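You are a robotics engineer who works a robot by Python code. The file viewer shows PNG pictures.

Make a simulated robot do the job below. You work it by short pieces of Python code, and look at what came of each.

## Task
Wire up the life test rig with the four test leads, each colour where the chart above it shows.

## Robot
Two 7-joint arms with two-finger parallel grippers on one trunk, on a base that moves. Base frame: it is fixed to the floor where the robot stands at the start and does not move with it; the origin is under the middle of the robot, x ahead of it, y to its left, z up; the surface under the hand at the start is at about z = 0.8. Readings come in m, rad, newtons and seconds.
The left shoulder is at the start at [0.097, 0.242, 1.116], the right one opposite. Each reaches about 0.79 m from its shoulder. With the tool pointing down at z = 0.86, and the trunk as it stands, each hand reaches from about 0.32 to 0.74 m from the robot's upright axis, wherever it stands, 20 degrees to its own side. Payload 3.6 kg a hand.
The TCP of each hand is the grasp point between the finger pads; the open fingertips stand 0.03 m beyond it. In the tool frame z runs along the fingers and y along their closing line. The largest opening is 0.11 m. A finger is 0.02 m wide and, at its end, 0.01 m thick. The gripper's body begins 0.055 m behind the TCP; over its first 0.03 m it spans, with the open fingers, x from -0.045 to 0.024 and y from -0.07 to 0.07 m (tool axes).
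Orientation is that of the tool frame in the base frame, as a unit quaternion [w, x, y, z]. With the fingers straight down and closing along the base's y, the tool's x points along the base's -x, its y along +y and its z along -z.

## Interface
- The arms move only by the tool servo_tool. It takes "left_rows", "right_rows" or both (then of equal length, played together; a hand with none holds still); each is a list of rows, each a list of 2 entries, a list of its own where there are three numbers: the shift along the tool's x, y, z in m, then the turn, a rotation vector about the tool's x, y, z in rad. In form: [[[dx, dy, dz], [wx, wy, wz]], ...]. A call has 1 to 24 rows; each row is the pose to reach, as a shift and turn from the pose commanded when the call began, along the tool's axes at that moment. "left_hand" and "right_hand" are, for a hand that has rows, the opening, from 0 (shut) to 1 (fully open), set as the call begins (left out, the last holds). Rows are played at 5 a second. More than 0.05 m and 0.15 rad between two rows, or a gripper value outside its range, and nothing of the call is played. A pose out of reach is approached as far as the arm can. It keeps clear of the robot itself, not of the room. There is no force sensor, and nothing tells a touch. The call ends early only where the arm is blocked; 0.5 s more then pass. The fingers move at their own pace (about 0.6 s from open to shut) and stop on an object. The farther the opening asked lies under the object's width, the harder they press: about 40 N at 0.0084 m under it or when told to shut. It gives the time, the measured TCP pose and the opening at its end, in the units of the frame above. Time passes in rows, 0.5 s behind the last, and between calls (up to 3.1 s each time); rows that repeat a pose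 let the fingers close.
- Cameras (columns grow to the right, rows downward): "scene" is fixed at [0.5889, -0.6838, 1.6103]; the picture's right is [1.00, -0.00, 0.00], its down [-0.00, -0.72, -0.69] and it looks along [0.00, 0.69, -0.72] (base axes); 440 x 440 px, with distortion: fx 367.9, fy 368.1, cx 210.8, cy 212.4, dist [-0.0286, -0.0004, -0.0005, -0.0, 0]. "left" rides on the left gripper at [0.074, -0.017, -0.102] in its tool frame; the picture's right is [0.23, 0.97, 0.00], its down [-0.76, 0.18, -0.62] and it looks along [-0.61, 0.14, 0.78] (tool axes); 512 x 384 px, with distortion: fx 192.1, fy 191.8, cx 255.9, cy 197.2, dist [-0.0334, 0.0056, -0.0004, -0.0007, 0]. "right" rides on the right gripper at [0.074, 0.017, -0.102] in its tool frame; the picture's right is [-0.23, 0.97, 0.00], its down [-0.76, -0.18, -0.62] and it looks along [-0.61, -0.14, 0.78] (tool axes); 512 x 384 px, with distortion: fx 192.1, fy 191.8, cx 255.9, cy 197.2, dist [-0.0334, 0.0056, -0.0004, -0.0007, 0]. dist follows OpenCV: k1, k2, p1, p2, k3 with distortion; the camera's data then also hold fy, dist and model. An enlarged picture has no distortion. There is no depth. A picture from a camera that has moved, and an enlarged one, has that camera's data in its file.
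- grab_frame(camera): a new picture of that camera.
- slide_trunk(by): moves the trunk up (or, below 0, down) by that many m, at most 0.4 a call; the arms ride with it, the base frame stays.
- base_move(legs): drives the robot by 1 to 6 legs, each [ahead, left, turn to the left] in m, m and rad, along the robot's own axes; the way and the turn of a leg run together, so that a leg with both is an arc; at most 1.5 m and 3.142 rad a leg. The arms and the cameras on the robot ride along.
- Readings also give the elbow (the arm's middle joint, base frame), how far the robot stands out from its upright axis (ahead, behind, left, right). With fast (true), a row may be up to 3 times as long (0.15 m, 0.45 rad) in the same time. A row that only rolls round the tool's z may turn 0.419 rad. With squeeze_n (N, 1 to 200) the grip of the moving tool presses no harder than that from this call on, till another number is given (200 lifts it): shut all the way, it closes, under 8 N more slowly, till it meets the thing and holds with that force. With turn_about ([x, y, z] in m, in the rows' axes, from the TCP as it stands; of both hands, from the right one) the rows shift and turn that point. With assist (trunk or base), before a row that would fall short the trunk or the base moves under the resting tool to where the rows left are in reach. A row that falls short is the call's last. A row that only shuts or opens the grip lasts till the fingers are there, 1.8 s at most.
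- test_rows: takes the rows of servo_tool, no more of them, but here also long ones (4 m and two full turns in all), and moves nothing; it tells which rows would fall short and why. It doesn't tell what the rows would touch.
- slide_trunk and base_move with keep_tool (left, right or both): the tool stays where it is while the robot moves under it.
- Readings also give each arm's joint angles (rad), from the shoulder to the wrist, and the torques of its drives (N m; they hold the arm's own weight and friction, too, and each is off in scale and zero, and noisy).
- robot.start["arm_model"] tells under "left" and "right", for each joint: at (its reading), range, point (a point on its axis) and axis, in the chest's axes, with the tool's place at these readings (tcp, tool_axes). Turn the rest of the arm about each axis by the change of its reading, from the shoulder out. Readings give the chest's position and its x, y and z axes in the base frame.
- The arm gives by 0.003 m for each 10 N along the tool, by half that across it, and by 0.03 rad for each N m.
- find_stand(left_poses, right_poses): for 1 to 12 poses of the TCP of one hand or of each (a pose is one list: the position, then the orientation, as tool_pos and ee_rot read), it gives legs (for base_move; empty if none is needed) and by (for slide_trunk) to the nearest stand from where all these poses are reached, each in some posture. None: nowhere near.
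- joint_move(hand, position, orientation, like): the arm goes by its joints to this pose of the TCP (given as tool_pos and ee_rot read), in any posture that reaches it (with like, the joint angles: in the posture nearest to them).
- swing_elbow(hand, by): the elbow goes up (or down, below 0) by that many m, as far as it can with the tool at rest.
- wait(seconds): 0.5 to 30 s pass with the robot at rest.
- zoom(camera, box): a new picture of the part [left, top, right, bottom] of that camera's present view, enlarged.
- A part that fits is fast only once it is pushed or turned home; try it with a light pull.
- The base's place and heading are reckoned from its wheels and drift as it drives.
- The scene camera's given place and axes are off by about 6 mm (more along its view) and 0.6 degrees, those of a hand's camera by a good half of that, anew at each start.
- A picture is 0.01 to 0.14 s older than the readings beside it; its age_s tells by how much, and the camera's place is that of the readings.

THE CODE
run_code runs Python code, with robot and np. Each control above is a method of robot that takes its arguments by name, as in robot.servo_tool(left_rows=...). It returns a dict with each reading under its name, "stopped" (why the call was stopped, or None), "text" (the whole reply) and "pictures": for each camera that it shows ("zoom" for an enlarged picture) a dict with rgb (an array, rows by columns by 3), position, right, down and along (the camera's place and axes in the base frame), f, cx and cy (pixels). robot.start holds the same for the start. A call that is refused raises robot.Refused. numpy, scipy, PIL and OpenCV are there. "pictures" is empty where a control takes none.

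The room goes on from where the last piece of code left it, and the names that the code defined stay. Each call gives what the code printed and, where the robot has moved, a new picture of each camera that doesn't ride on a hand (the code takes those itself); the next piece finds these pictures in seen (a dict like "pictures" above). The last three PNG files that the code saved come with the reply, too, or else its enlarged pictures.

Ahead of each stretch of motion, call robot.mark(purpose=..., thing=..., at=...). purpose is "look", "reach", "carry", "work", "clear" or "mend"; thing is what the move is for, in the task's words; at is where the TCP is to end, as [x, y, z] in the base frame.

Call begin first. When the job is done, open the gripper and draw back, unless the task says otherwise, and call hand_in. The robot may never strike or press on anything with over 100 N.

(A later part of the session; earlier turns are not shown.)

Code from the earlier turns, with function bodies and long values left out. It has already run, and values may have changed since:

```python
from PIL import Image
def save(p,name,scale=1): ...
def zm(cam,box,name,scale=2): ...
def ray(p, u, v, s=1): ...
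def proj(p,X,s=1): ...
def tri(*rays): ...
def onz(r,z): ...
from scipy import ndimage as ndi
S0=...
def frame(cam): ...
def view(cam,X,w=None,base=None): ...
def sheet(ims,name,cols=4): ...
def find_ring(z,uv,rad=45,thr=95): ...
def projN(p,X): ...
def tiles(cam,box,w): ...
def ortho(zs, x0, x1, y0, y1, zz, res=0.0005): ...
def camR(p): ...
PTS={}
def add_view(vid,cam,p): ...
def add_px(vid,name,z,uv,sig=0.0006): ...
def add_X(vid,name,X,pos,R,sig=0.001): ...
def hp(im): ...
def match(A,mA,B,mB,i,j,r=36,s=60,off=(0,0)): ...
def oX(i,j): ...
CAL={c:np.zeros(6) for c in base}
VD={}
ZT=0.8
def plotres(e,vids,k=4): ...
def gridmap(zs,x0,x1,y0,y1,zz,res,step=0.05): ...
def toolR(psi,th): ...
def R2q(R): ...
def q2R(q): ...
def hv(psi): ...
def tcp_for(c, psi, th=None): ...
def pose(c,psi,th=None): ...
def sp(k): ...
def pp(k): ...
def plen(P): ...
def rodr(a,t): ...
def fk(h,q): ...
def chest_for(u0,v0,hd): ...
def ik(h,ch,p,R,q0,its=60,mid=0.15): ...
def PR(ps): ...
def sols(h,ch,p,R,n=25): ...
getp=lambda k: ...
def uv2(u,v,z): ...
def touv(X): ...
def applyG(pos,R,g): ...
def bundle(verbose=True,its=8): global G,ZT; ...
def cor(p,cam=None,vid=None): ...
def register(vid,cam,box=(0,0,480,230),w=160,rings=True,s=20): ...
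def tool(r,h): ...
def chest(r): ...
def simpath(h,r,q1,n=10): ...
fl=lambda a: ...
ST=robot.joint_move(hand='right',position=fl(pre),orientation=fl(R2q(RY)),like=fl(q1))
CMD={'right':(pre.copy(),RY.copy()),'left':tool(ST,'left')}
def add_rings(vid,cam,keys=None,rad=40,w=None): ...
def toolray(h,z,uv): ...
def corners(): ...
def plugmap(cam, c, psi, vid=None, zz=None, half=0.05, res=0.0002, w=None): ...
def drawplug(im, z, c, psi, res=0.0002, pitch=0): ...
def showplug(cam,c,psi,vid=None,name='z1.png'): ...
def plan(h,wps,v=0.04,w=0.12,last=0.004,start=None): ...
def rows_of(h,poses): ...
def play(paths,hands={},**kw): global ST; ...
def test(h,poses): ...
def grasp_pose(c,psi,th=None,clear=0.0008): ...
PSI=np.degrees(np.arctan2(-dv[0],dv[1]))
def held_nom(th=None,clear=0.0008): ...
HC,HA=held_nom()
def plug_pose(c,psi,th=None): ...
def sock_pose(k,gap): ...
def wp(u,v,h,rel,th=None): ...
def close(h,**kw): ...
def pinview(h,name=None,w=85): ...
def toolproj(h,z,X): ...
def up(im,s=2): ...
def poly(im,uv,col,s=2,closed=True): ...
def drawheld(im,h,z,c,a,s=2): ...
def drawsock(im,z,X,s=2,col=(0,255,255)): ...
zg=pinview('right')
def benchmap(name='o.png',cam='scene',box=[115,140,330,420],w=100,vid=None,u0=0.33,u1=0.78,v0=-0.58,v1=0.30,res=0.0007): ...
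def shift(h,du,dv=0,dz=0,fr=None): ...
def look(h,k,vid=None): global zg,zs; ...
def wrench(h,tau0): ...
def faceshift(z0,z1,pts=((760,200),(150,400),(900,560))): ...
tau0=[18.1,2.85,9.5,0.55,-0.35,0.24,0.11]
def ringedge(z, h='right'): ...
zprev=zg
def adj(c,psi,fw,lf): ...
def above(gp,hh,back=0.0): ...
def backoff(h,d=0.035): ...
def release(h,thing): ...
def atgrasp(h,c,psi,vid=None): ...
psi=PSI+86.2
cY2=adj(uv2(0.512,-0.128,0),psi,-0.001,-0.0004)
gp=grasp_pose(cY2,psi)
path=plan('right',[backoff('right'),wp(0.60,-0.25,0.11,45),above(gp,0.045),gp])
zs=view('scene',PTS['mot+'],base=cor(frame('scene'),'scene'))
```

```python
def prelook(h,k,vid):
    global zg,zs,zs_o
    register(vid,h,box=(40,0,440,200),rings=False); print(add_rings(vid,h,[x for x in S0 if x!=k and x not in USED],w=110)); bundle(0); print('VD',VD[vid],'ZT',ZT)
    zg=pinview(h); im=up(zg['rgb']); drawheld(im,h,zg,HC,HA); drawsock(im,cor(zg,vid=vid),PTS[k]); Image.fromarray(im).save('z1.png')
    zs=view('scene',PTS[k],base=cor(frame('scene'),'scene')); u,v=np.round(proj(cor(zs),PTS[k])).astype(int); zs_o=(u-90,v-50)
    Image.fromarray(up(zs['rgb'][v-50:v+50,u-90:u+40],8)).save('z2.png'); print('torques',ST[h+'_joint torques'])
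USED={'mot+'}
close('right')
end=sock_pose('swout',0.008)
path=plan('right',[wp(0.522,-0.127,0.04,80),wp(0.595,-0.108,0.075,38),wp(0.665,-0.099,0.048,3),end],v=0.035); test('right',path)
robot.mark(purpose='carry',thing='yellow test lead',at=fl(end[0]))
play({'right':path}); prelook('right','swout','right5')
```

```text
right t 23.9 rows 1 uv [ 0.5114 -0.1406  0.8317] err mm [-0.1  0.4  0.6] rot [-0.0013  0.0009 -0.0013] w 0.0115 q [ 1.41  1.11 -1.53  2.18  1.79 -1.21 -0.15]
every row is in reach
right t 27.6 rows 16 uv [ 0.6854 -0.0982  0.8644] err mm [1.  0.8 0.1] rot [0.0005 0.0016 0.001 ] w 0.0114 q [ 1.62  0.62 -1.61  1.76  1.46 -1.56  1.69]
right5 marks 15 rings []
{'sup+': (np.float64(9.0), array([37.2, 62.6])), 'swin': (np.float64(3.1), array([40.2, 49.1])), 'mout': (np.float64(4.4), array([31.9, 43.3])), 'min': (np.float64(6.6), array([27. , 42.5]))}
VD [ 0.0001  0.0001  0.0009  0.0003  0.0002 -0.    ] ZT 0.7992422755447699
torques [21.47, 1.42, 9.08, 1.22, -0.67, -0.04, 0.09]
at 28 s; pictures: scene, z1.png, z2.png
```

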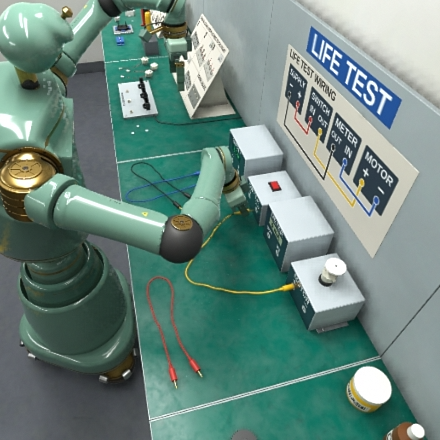

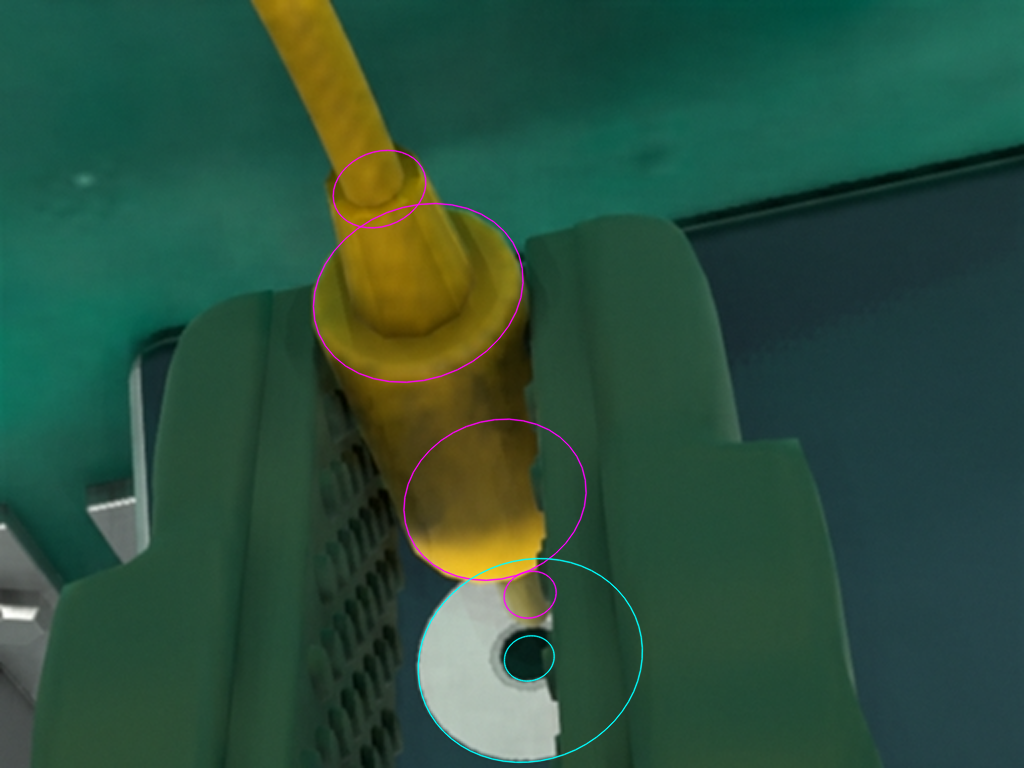

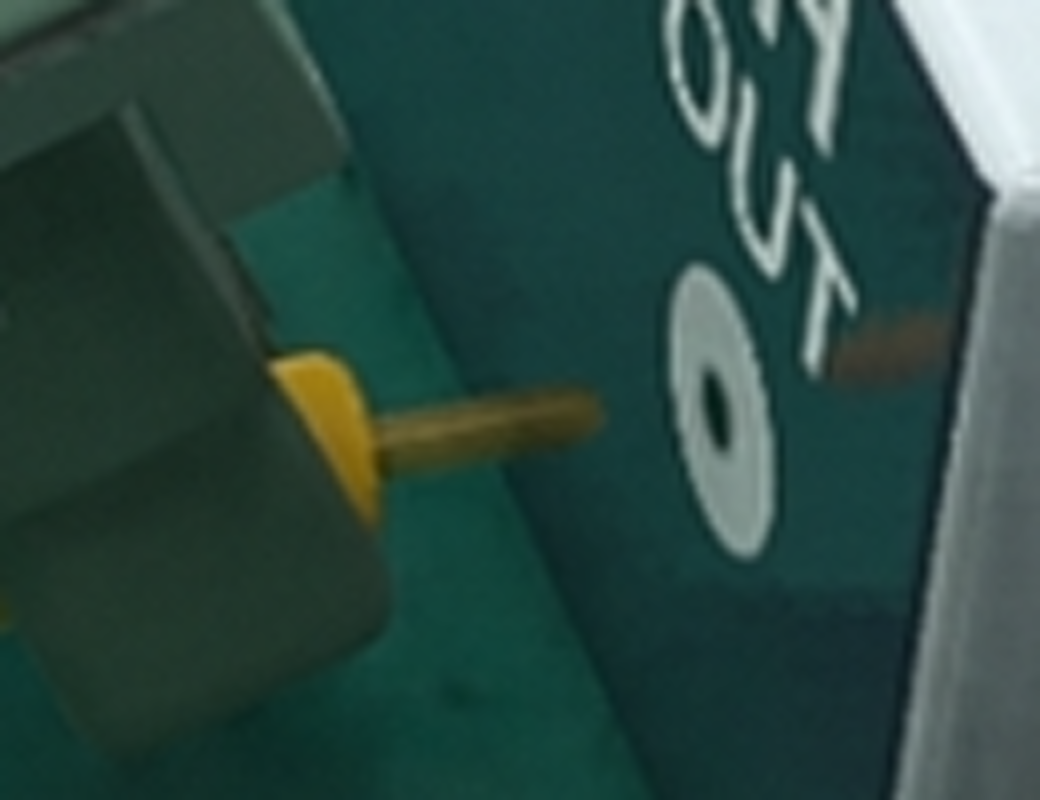

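```python
def offs(vid,tip_h,tip_s,so_h,so_s):
    zh=cor(zg,vid=vid); zsc=cor(zs); sc=lambda p:((p[0]+0.5)/8-0.5+zs_o[0],(p[1]+0.5)/8-0.5+zs_o[1])
    tip,res=tri(ray(zh,*tip_h,2),ray(zsc,*sc(tip_s))); so,res2=tri(ray(zh,*so_h,2),ray(zsc,*sc(so_s)))
    d=touv(so-tip); print('tip',touv(tip),res,'sock',touv(so),res2,'sock-tip mm',d*1000); return d
def enter(h,k,d,thing):
    global HOME,tau0
    tau0=ST[h+'_joint torques']
    HOME=shift(h,d[0]+0.0145,d[1],d[2]); robot.mark(purpose='work',thing=thing,at=fl(HOME[0]))
    g=d[0]+0.001
    play({h:[shift(h,g*s,d[1],d[2]) for s in (0.3,0.6,0.85,1.0)]}); look(h,k); print('F',wrench(h,tau0))
d=offs('right5',(531,599),(575,415),(529,655),(718,411))
assert abs(d[1:]).max()<0.002
enter('right','swout',d,'yellow test lead')
```

```text
tip [ 0.7242 -0.0971  0.839 ] [0. 0.] sock [ 0.7329 -0.0988  0.839 ] [0.0001 0.0001] sock-tip mm [ 8.633  -1.704   0.0567]
right t 28.6 rows 4 uv [ 0.6937 -0.1002  0.8646] err mm [-0.4  0.5  0.2] rot [0.0003 0.0035 0.003 ] w 0.0114 q [ 1.62  0.61 -1.6   1.72  1.47 -1.54  1.65]
scene crop origin 89 151
torques [23.38, 0.77, 9.96, 0.21, -0.86, -0.15, 0.03]
F [ 0.7581 -0.3864  1.8663]
at 29 s; pictures: scene, z1.png, z2.png
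```

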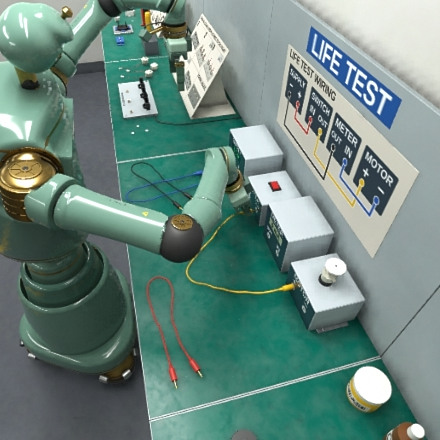

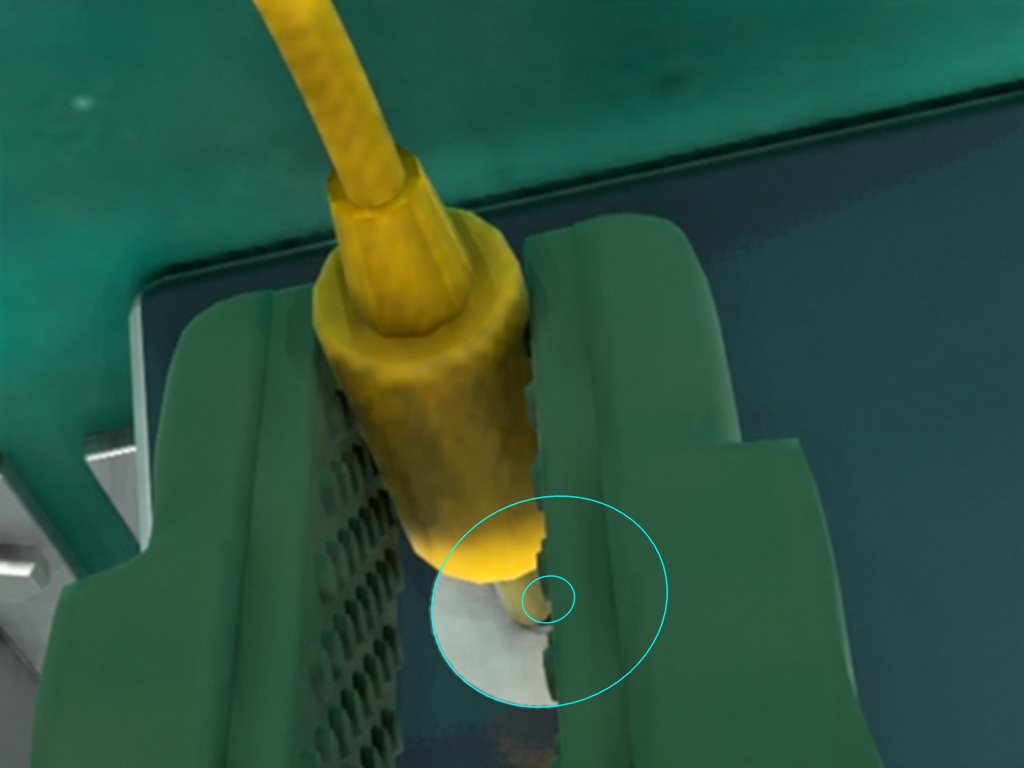

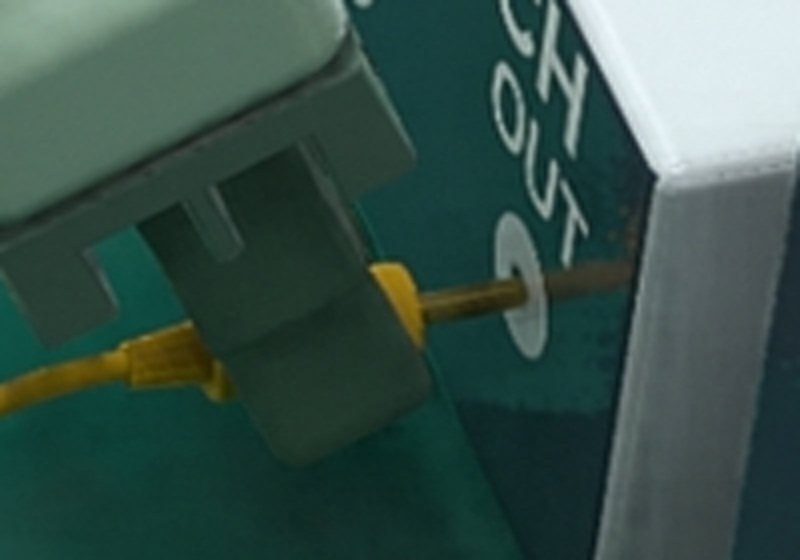

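```python
def push(h,k,dv=0,dz=0,over=0.005):
    global HOME,zhome
    HOME=shift(h,0,dv,dz,fr=HOME); rem=(HOME[0]-CMD[h][0])@hv(PSI)
    play({h:[shift(h,x,fr=HOME) for x in (-rem+0.002,-rem*0.58,-rem*0.28,0.0,over*0.6,over)]})
    look(h,k); print('F',wrench(h,tau0)); print(ringedge(zg,h)); zhome=zg
def pull(h,k,by=-0.0025):
    play({h:[shift(h,x,fr=HOME) for x in (0.0005,by)]})
    look(h,k); print('F',wrench(h,tau0)); print(ringedge(zg,h))
push('right','swout',dv=0.0009)
```

```text
right t 30.1 rows 6 uv [ 0.709  -0.0993  0.8654] err mm [-3.6  0.6  1. ] rot [0.0016 0.0137 0.003 ] w 0.0114 q [ 1.62  0.57 -1.58  1.64  1.48 -1.53  1.59]
scene crop origin 89 151
torques [28.18, 3.12, 12.26, -1.9, -3.5, -0.1, -0.02]
F [14.505  -0.1528  3.4509]
[(275.5, 4), (290.5, -17), (309.5, -25), (347.5, 20)]
at 30 s; pictures: scene, z1.png, z2.png
```

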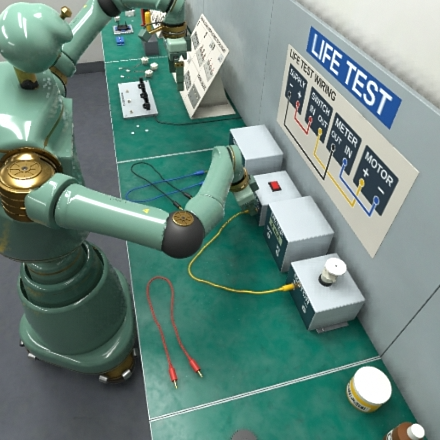

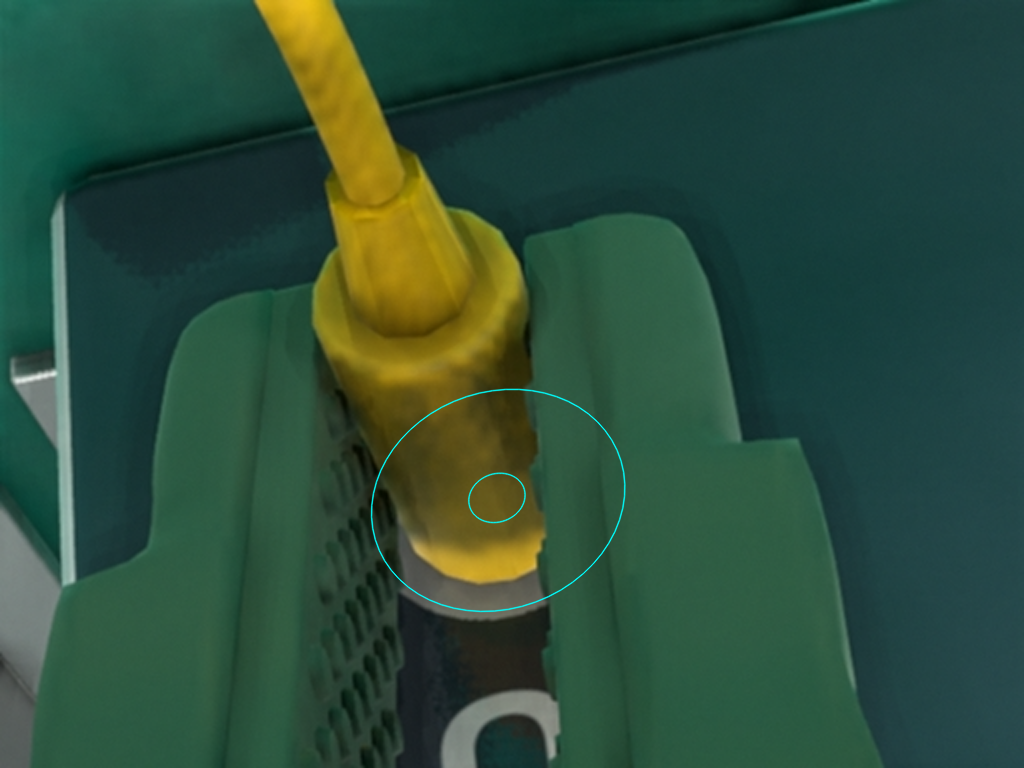

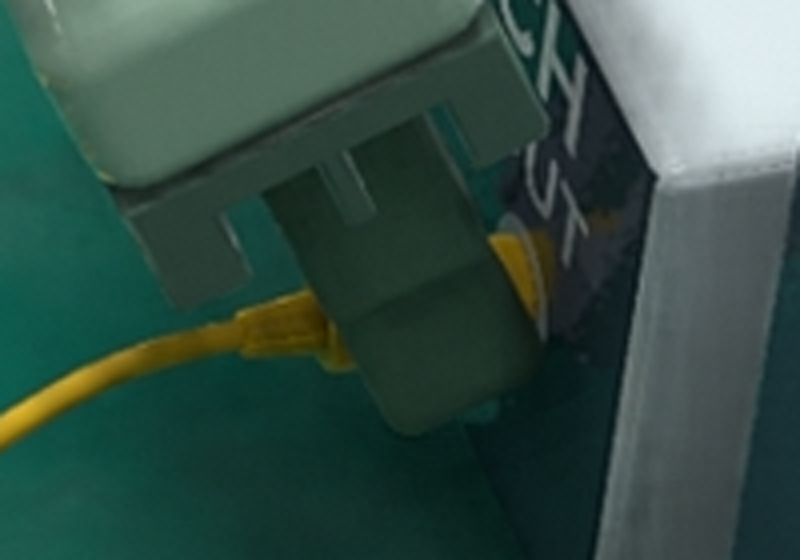

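```python
def edges(z,h='right'):
    cols=slice(238,248) if h=='right' else slice(262,272)
    g=z['rgb'][270:335,cols].astype(float).mean(1).mean(1); d=np.diff(ndi.gaussian_filter1d(g,1.0)); out=[]
    for i in range(1,len(d)-1):
        if abs(d[i])>3 and abs(d[i])>=abs(d[i-1]) and abs(d[i])>abs(d[i+1]): out.append((round(float(i+270.5+0.5*(d[i-1]-d[i+1])/(d[i-1]-2*d[i]+d[i+1])),1),int(d[i])))
    return out
ringedge=edges
print('first plug at rest',edges(zprev),'now',edges(zg))
pull('right','swout',-0.002)
```

```text
first plug at rest [(272.1, 5), (276.5, 5), (291.6, -20), (310.3, -25)] now [(275.5, 4), (290.9, -15), (309.5, -22)]
right t 30.9 rows 2 uv [ 0.7087 -0.0994  0.865 ] err mm [3.1 0.5 0.6] rot [0.0005 0.0016 0.001 ] w 0.0114 q [ 1.62  0.58 -1.58  1.66  1.47 -1.52  1.61]
scene crop origin 89 151
torques [21.82, 2.17, 9.08, 1.96, -0.25, -0.33, 0.0]
F [-4.6044 -1.7461  2.9128]
[(272.4, 5), (290.9, -19), (310.7, -22)]
at 31 s; pictures: scene, z1.png, z2.png
```

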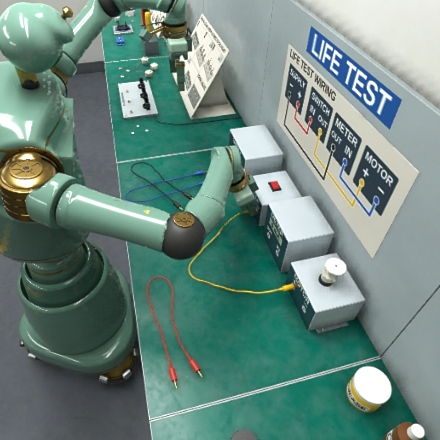

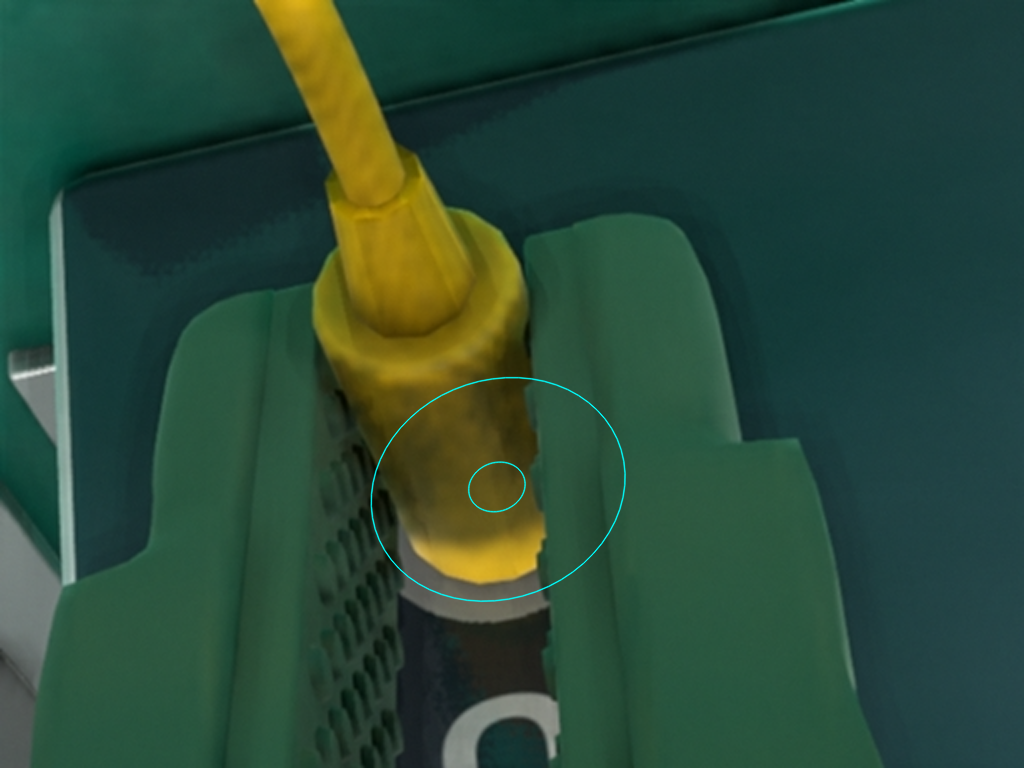

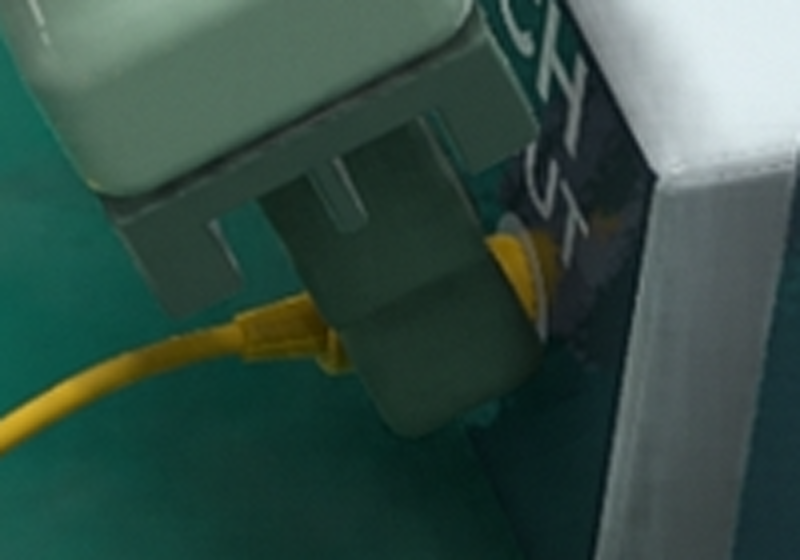

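```python
USED={'mot+','swout'}
register('left2','left',s=30); bundle(1)
a=showplug('left',uv2(0.5154,0.011,0),PSI-63,'left2',name=None)
b=showplug('left',uv2(0.620,0.143,0),PSI+5,'left2',name=None)
sheet([a,b],'z1.png',1)
Lc=cor(frame('left'),'left','left2'); save(Lc,'L.png',2)
for nm,px in [('chart corner',(693,325)),('washer',(747,153)),('washer',(777,83)),('board',(803,240))]: print(nm,touv(onz(ray(Lc,*px,2),0.8)))
print(ST['text'])
```

```text
left2 marks 64 rings ['sup-', 'swin']
med 0.14 dropped 3 ZT 0.7993 +- 0.0005 G [-0.0012  0.0012  0.0045]
scene [-0.0004 -0.0023  0.0089  0.0041  0.0112 -0.0067] [0.0014 0.0008 0.0011]
left [ 0.0017 -0.0008 -0.0068  0.0046  0.0067  0.0024] [0.0004 0.0004 0.0006]
right [-0.0013 -0.002  -0.0019  0.0018  0.0033  0.007 ] [0.0003 0.0004 0.0004]
 VD right4 [-0.0001 -0.0004 -0.0007  0.0015  0.0005  0.0007]
 VD right5 [ 0.0001  0.0001  0.0009  0.0002  0.0002 -0.0001]
 VD left2 [ 0.0002  0.     -0.      0.0006 -0.0006 -0.0008]
chart corner [0.6625 0.4915 0.8   ]
washer [0.4774 0.4474 0.8   ]
washer [0.4219 0.4421 0.8   ]
board [0.5358 0.5595 0.8   ]
t: 30.9
left_tool_pos: [0.4978, 0.359, 1.1312]
left_ee_rot: [0.0, -0.125, 0.992, 0.0]
left_width: 0.1097
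left_joint angles: [2.398, 0.667, -1.719, 1.74, 2.819, -2.135, 1.813]
left_joint torques: [13.96, -1.92, 5.61, -2.23, 0.09, 0.32, -0.1]
left_elbow: [0.2865, 0.5536, 1.2634]
right_tool_pos: [0.7114, 0.0773, 0.865]
right_ee_rot: [0.214, -0.121, 0.969, 0.027]
right_width: 0.0114
right_joint angles: [1.616, 0.585, -1.585, 1.66, 1.466, -1.525, 1.606]
right_joint torques: [21.82, 2.17, 9.08, 1.96, -0.25, -0.33, 0.0]
right_elbow: [0.5363, -0.2133, 1.0672]
right joints allow a turn about the tool's z of: [1.396, -4.538]
trunk travel left (down, up): [-0.233, 0.53]
robot x, y, heading: [0.0828, 0.0703, 0.252]
stands out: [0.631, 0.3, 0.48, 0.453]
chest position: [0.1591, 0.0908, 1.1197]
chest axes: [[0.9461, 0.2421, -0.215], [-0.2479, 0.9688, -0.0001], [0.2083, 0.0534, 0.9766]]
at 31 s; pictures: z1.png, L.png
```

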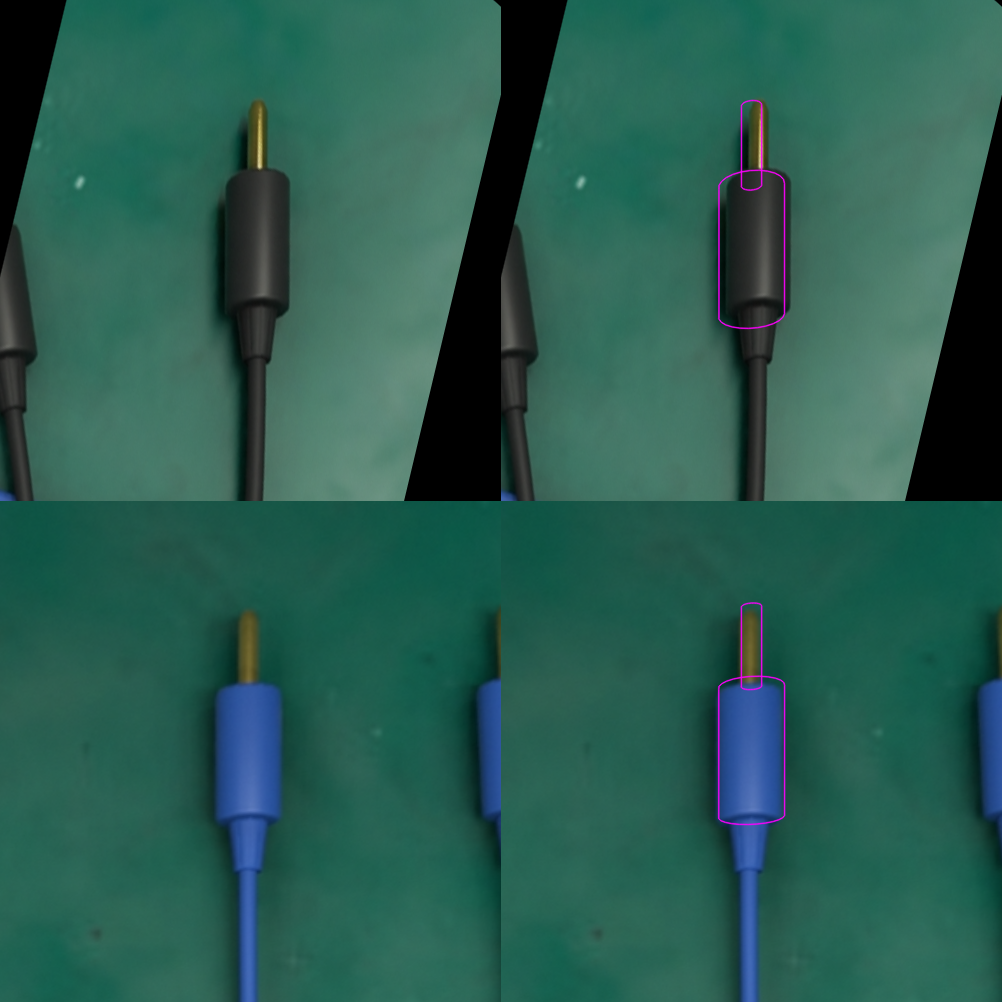

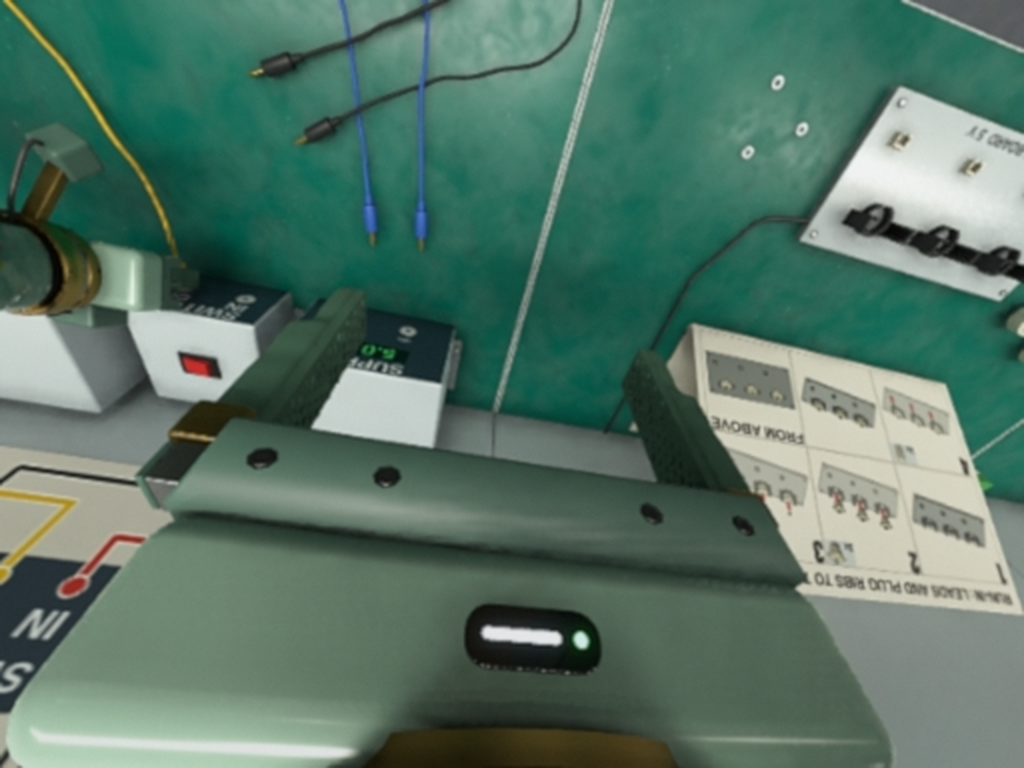

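```python
CMD['left']=(np.array([0.4972,0.359,1.1303]),toolR(np.degrees(0.2507),0))
psiK=PSI-63; cK1=adj(uv2(0.5154,0.011,0),psiK,0.0006,-0.0014); gpK=grasp_pose(cK1,psiK,clear=0.0012)
pl=plan('left',[wp(0.53,0.09,0.15,-45,18),above(gpK,0.04),gpK],v=0.042,w=0.13); test('left',pl)
pr=plan('right',[backoff('right'),wp(0.645,-0.125,0.14,0)],v=0.03); test('right',pr)
print(len(pl),len(pr))
release('right','yellow test lead')
robot.mark(purpose='reach',thing='black test lead',at=fl(gpK[0]))
play({'left':pl,'right':pr},{'left':0.28})
atgrasp('left',cK1,psiK)
```

```text
every row is in reach
every row is in reach
14 7
right t 31.6 rows 1 uv [ 0.7066 -0.1002  0.8648] err mm [ 1.  -0.3  0.4] rot [0.0005 0.0016 0.001 ] w 0.0304 q [ 1.62  0.59 -1.58  1.66  1.47 -1.52  1.61]
left t 34.8 rows 14 uv [0.5085 0.0204 0.8309] err mm [-0.5 -0.1 -0.6] rot [-0.0021 -0.0006  0.0007] w 0.0311 q [ 1.37  0.38 -1.54  2.06  1.37 -1.5   1.02]
right t 34.8 rows 14 uv [ 0.6332 -0.1237  0.9655] err mm [0.2 1.3 0.9] rot [0.0005 0.0016 0.001 ] w 0.0304 q [ 1.84  0.78 -1.56  2.04  1.76 -1.76  1.82]
at 35 s; pictures: scene, z1.png
```

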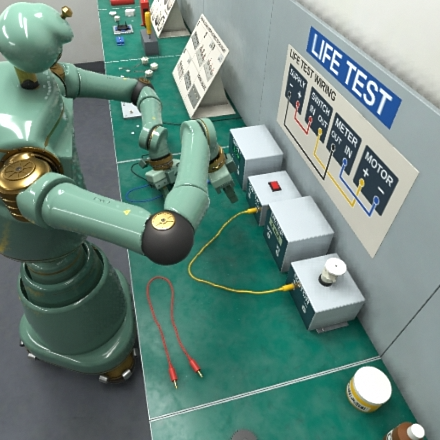

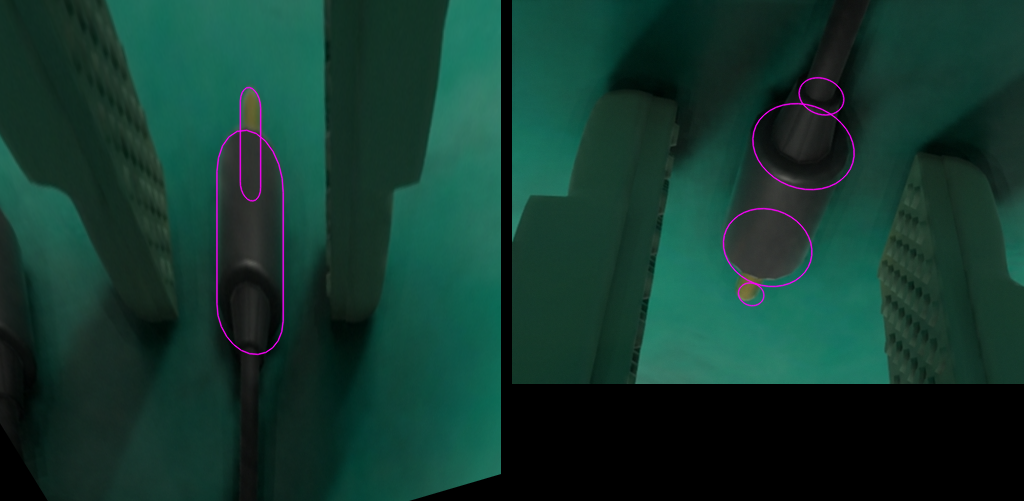

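```python
register('left3','left',box=(60,0,460,200),rings=False); bundle(0); print(VD['left3'],CAL['left'],ZT)
close('left')
hold=wp(0.575,0.375,0.14,12)
pl=plan('left',[wp(0.522,0.022,0.05,-60),wp(0.572,0.17,0.175,-25),hold],v=0.04); test('left',pl)
robot.mark(purpose='carry',thing='black test lead',at=fl(hold[0]))
play({'left':pl})
save(frame('right'),'R.png',2); save(frame('left'),'L.png',2); benchmap(v0=-0.3,v1=0.45,box=[105,110,300,300])
```

```text
left3 marks 14 rings []
[ 0.0001 -0.0001 -0.0004 -0.0002  0.0007 -0.0002] [ 0.0016 -0.0009 -0.0072  0.0041  0.0071  0.0021] 0.799539025133103
left t 35.4 rows 1 uv [0.5091 0.0208 0.8312] err mm [ 0.1  0.3 -0.3] rot [-0.0021 -0.0006  0.0007] w 0.0115 q [ 1.37  0.38 -1.54  2.06  1.37 -1.5   1.02]
every row is in reach
left t 39.0 rows 16 uv [0.563  0.3726 0.9653] err mm [-0.3  0.1  0.7] rot [-0.0019  0.0017 -0.0007] w 0.0115 q [ 1.81  1.3  -1.52  2.31  1.77 -1.77  1.78]
at 39 s; pictures: scene, R.png, L.png, o.png
```

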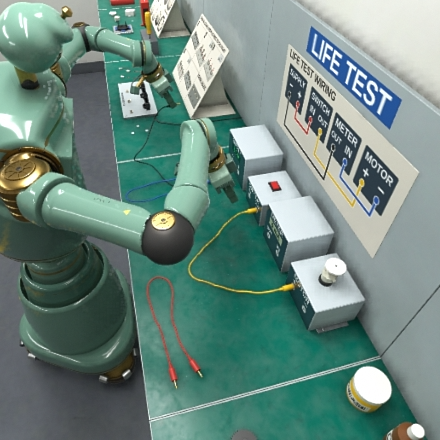

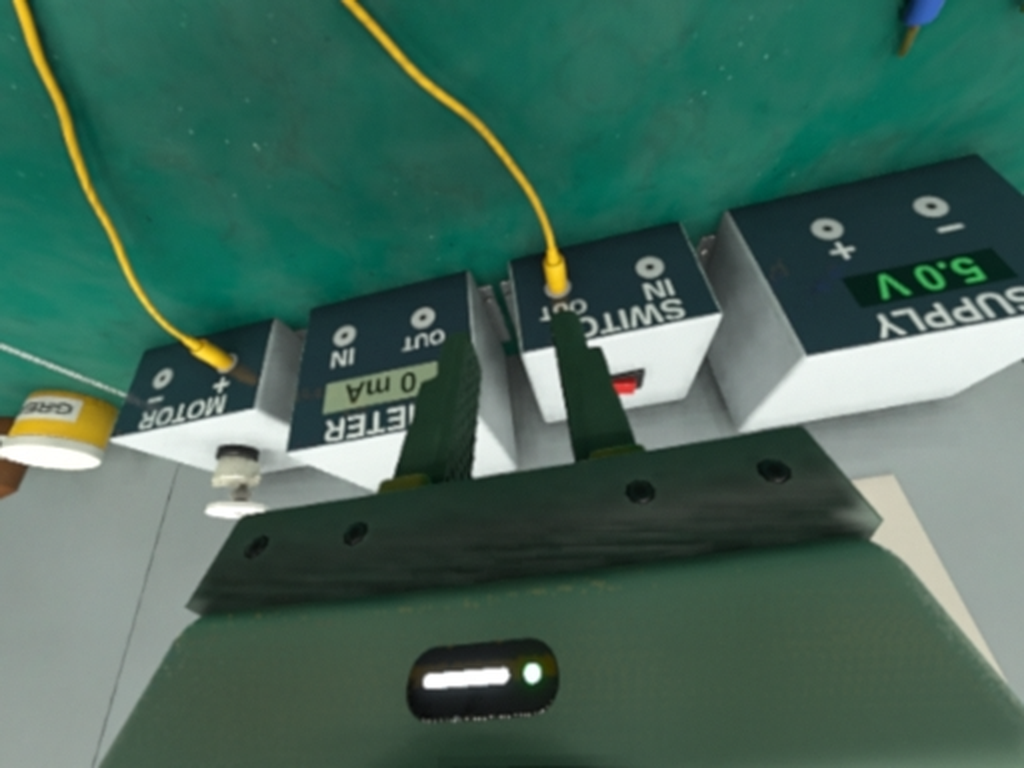

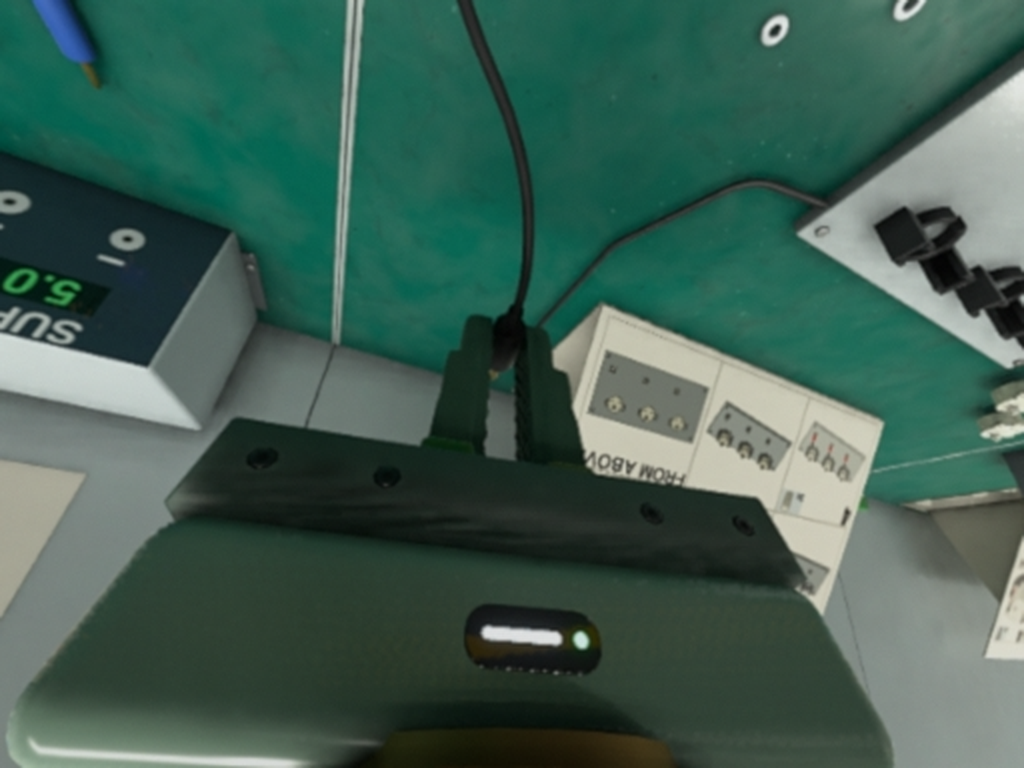

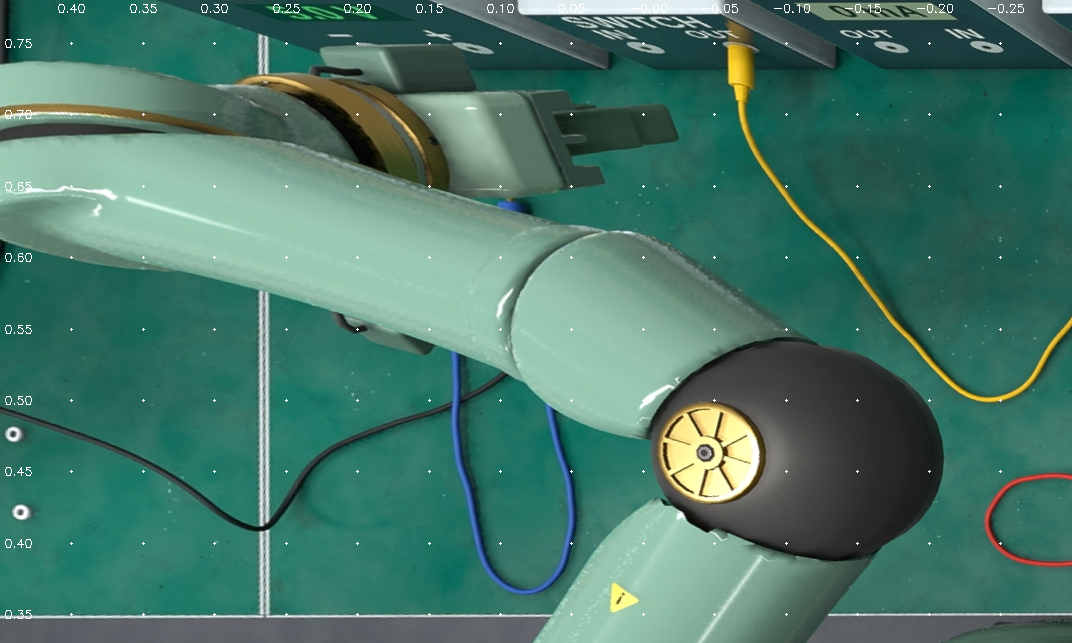

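```python
psiB=PSI+5; cB2=adj(uv2(0.620,0.143,0),psiB,-0.0008,0.0004); gp=grasp_pose(cB2,psiB)
pr=plan('right',[wp(0.622,0.06,0.10,3),above(gp,0.035),gp],v=0.04); test('right',pr)
robot.mark(purpose='reach',thing='blue test lead',at=fl(gp[0]))
play({'right':pr})
atgrasp('right',cB2,psiB); save(frame('right'),'R.png',2)
```

```text
every row is in reach
right t 42.3 rows 12 uv [0.6078 0.1421 0.8326] err mm [ 0.5 -0.2  1.5] rot [-0.0029  0.0051 -0.0041] w 0.0304 q [ 1.62 -0.05 -1.74  1.5   1.47 -1.66  2.07]
at 42 s; pictures: scene, z1.png, R.png
```

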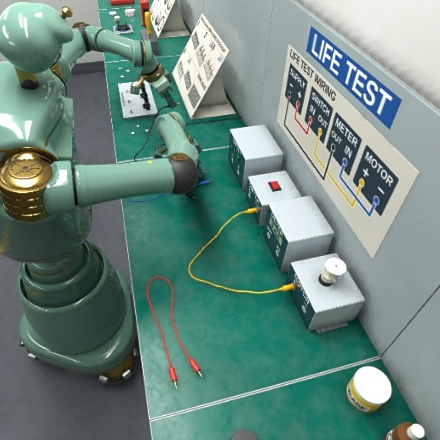

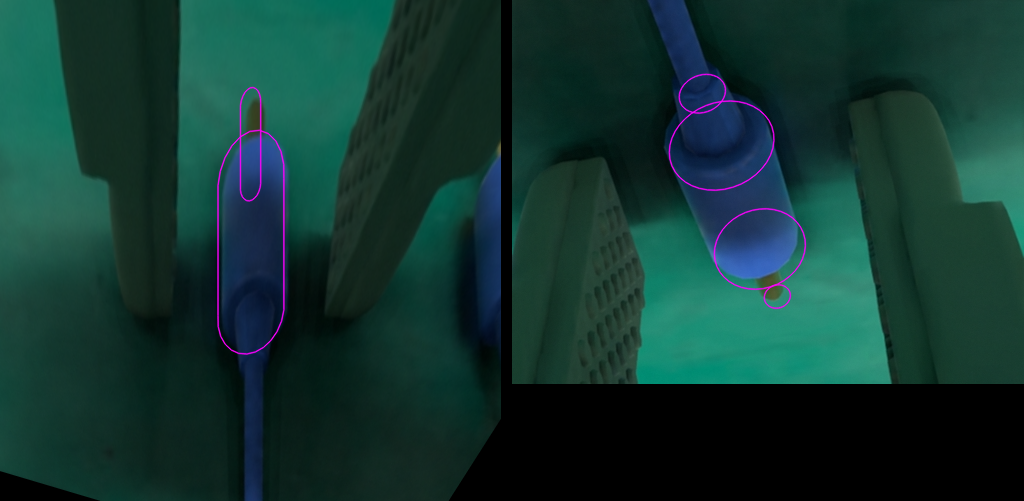

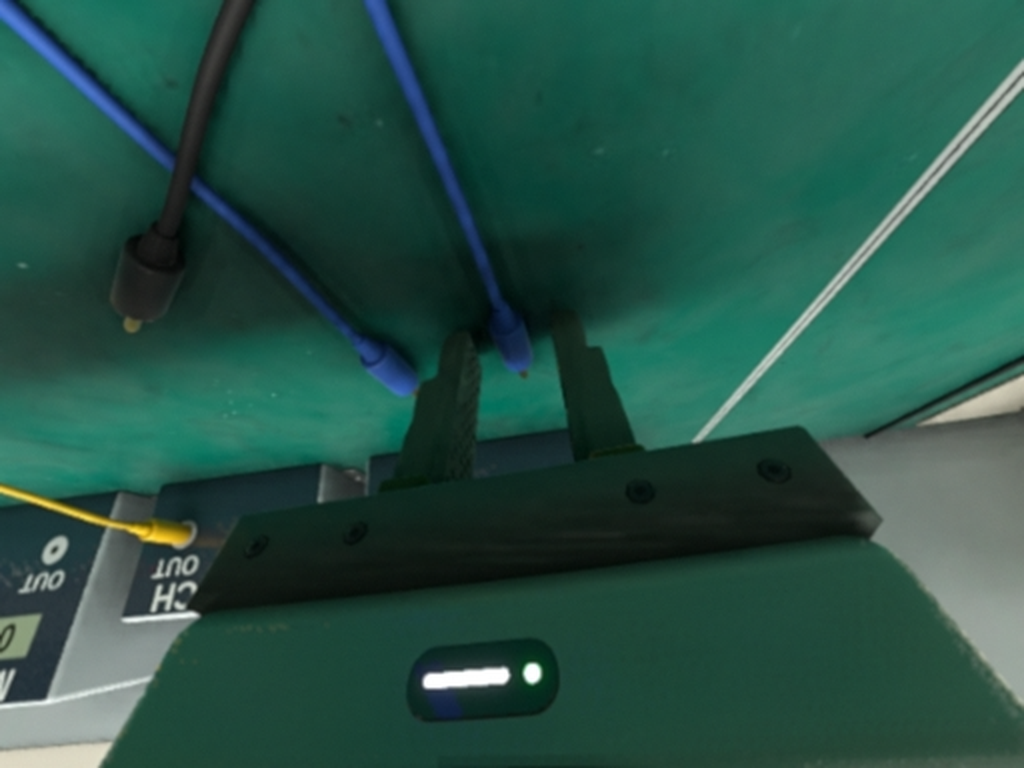

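```python
play({'right':[shift('right',-0.0004,0,-0.001)]},{'right':0.0})
z=pinview('right'); im=up(z['rgb']); drawheld(im,'right',z,HC,HA); Image.fromarray(im).save('z3.png')
end=sock_pose('min',0.008)
pr=plan('right',[wp(0.615,0.135,0.05,4),wp(0.58,0.01,0.155,-12),wp(0.625,-0.195,0.115,-8),wp(0.668,-0.26,0.052,0),end],v=0.038); test('right',pr)
robot.mark(purpose='carry',thing='blue test lead',at=fl(end[0]))
play({'right':pr}); prelook('right','min','right6')
```

```text
right t 42.9 rows 1 uv [0.6071 0.1415 0.8318] err mm [ 0.2 -0.8  1.7] rot [-0.0029  0.0051 -0.0041] w 0.0111 q [ 1.62 -0.05 -1.74  1.5   1.47 -1.65  2.07]
every row is in reach
right t 46.9 rows 18 uv [ 0.6851 -0.2651  0.8642] err mm [ 0.8 -1.4 -0.5] rot [-0.003  -0.0019 -0.0038] w 0.0111 q [ 1.61  1.02 -1.59  1.79  1.48 -1.33  1.25]
right6 marks 5 rings []
{'mout': (np.float64(8.3), array([40.1, 49.4])), 'mot-': (np.float64(3.7), array([26.3, 41.6]))}
VD [ 0.0004 -0.0006 -0.0006  0.0014  0.0004 -0.0002] ZT 0.7995720820053623
torques [18.26, 2.82, 9.62, 1.34, -0.46, 0.22, 0.12]
at 47 s; pictures: scene, z3.png, z1.png, z2.png
```

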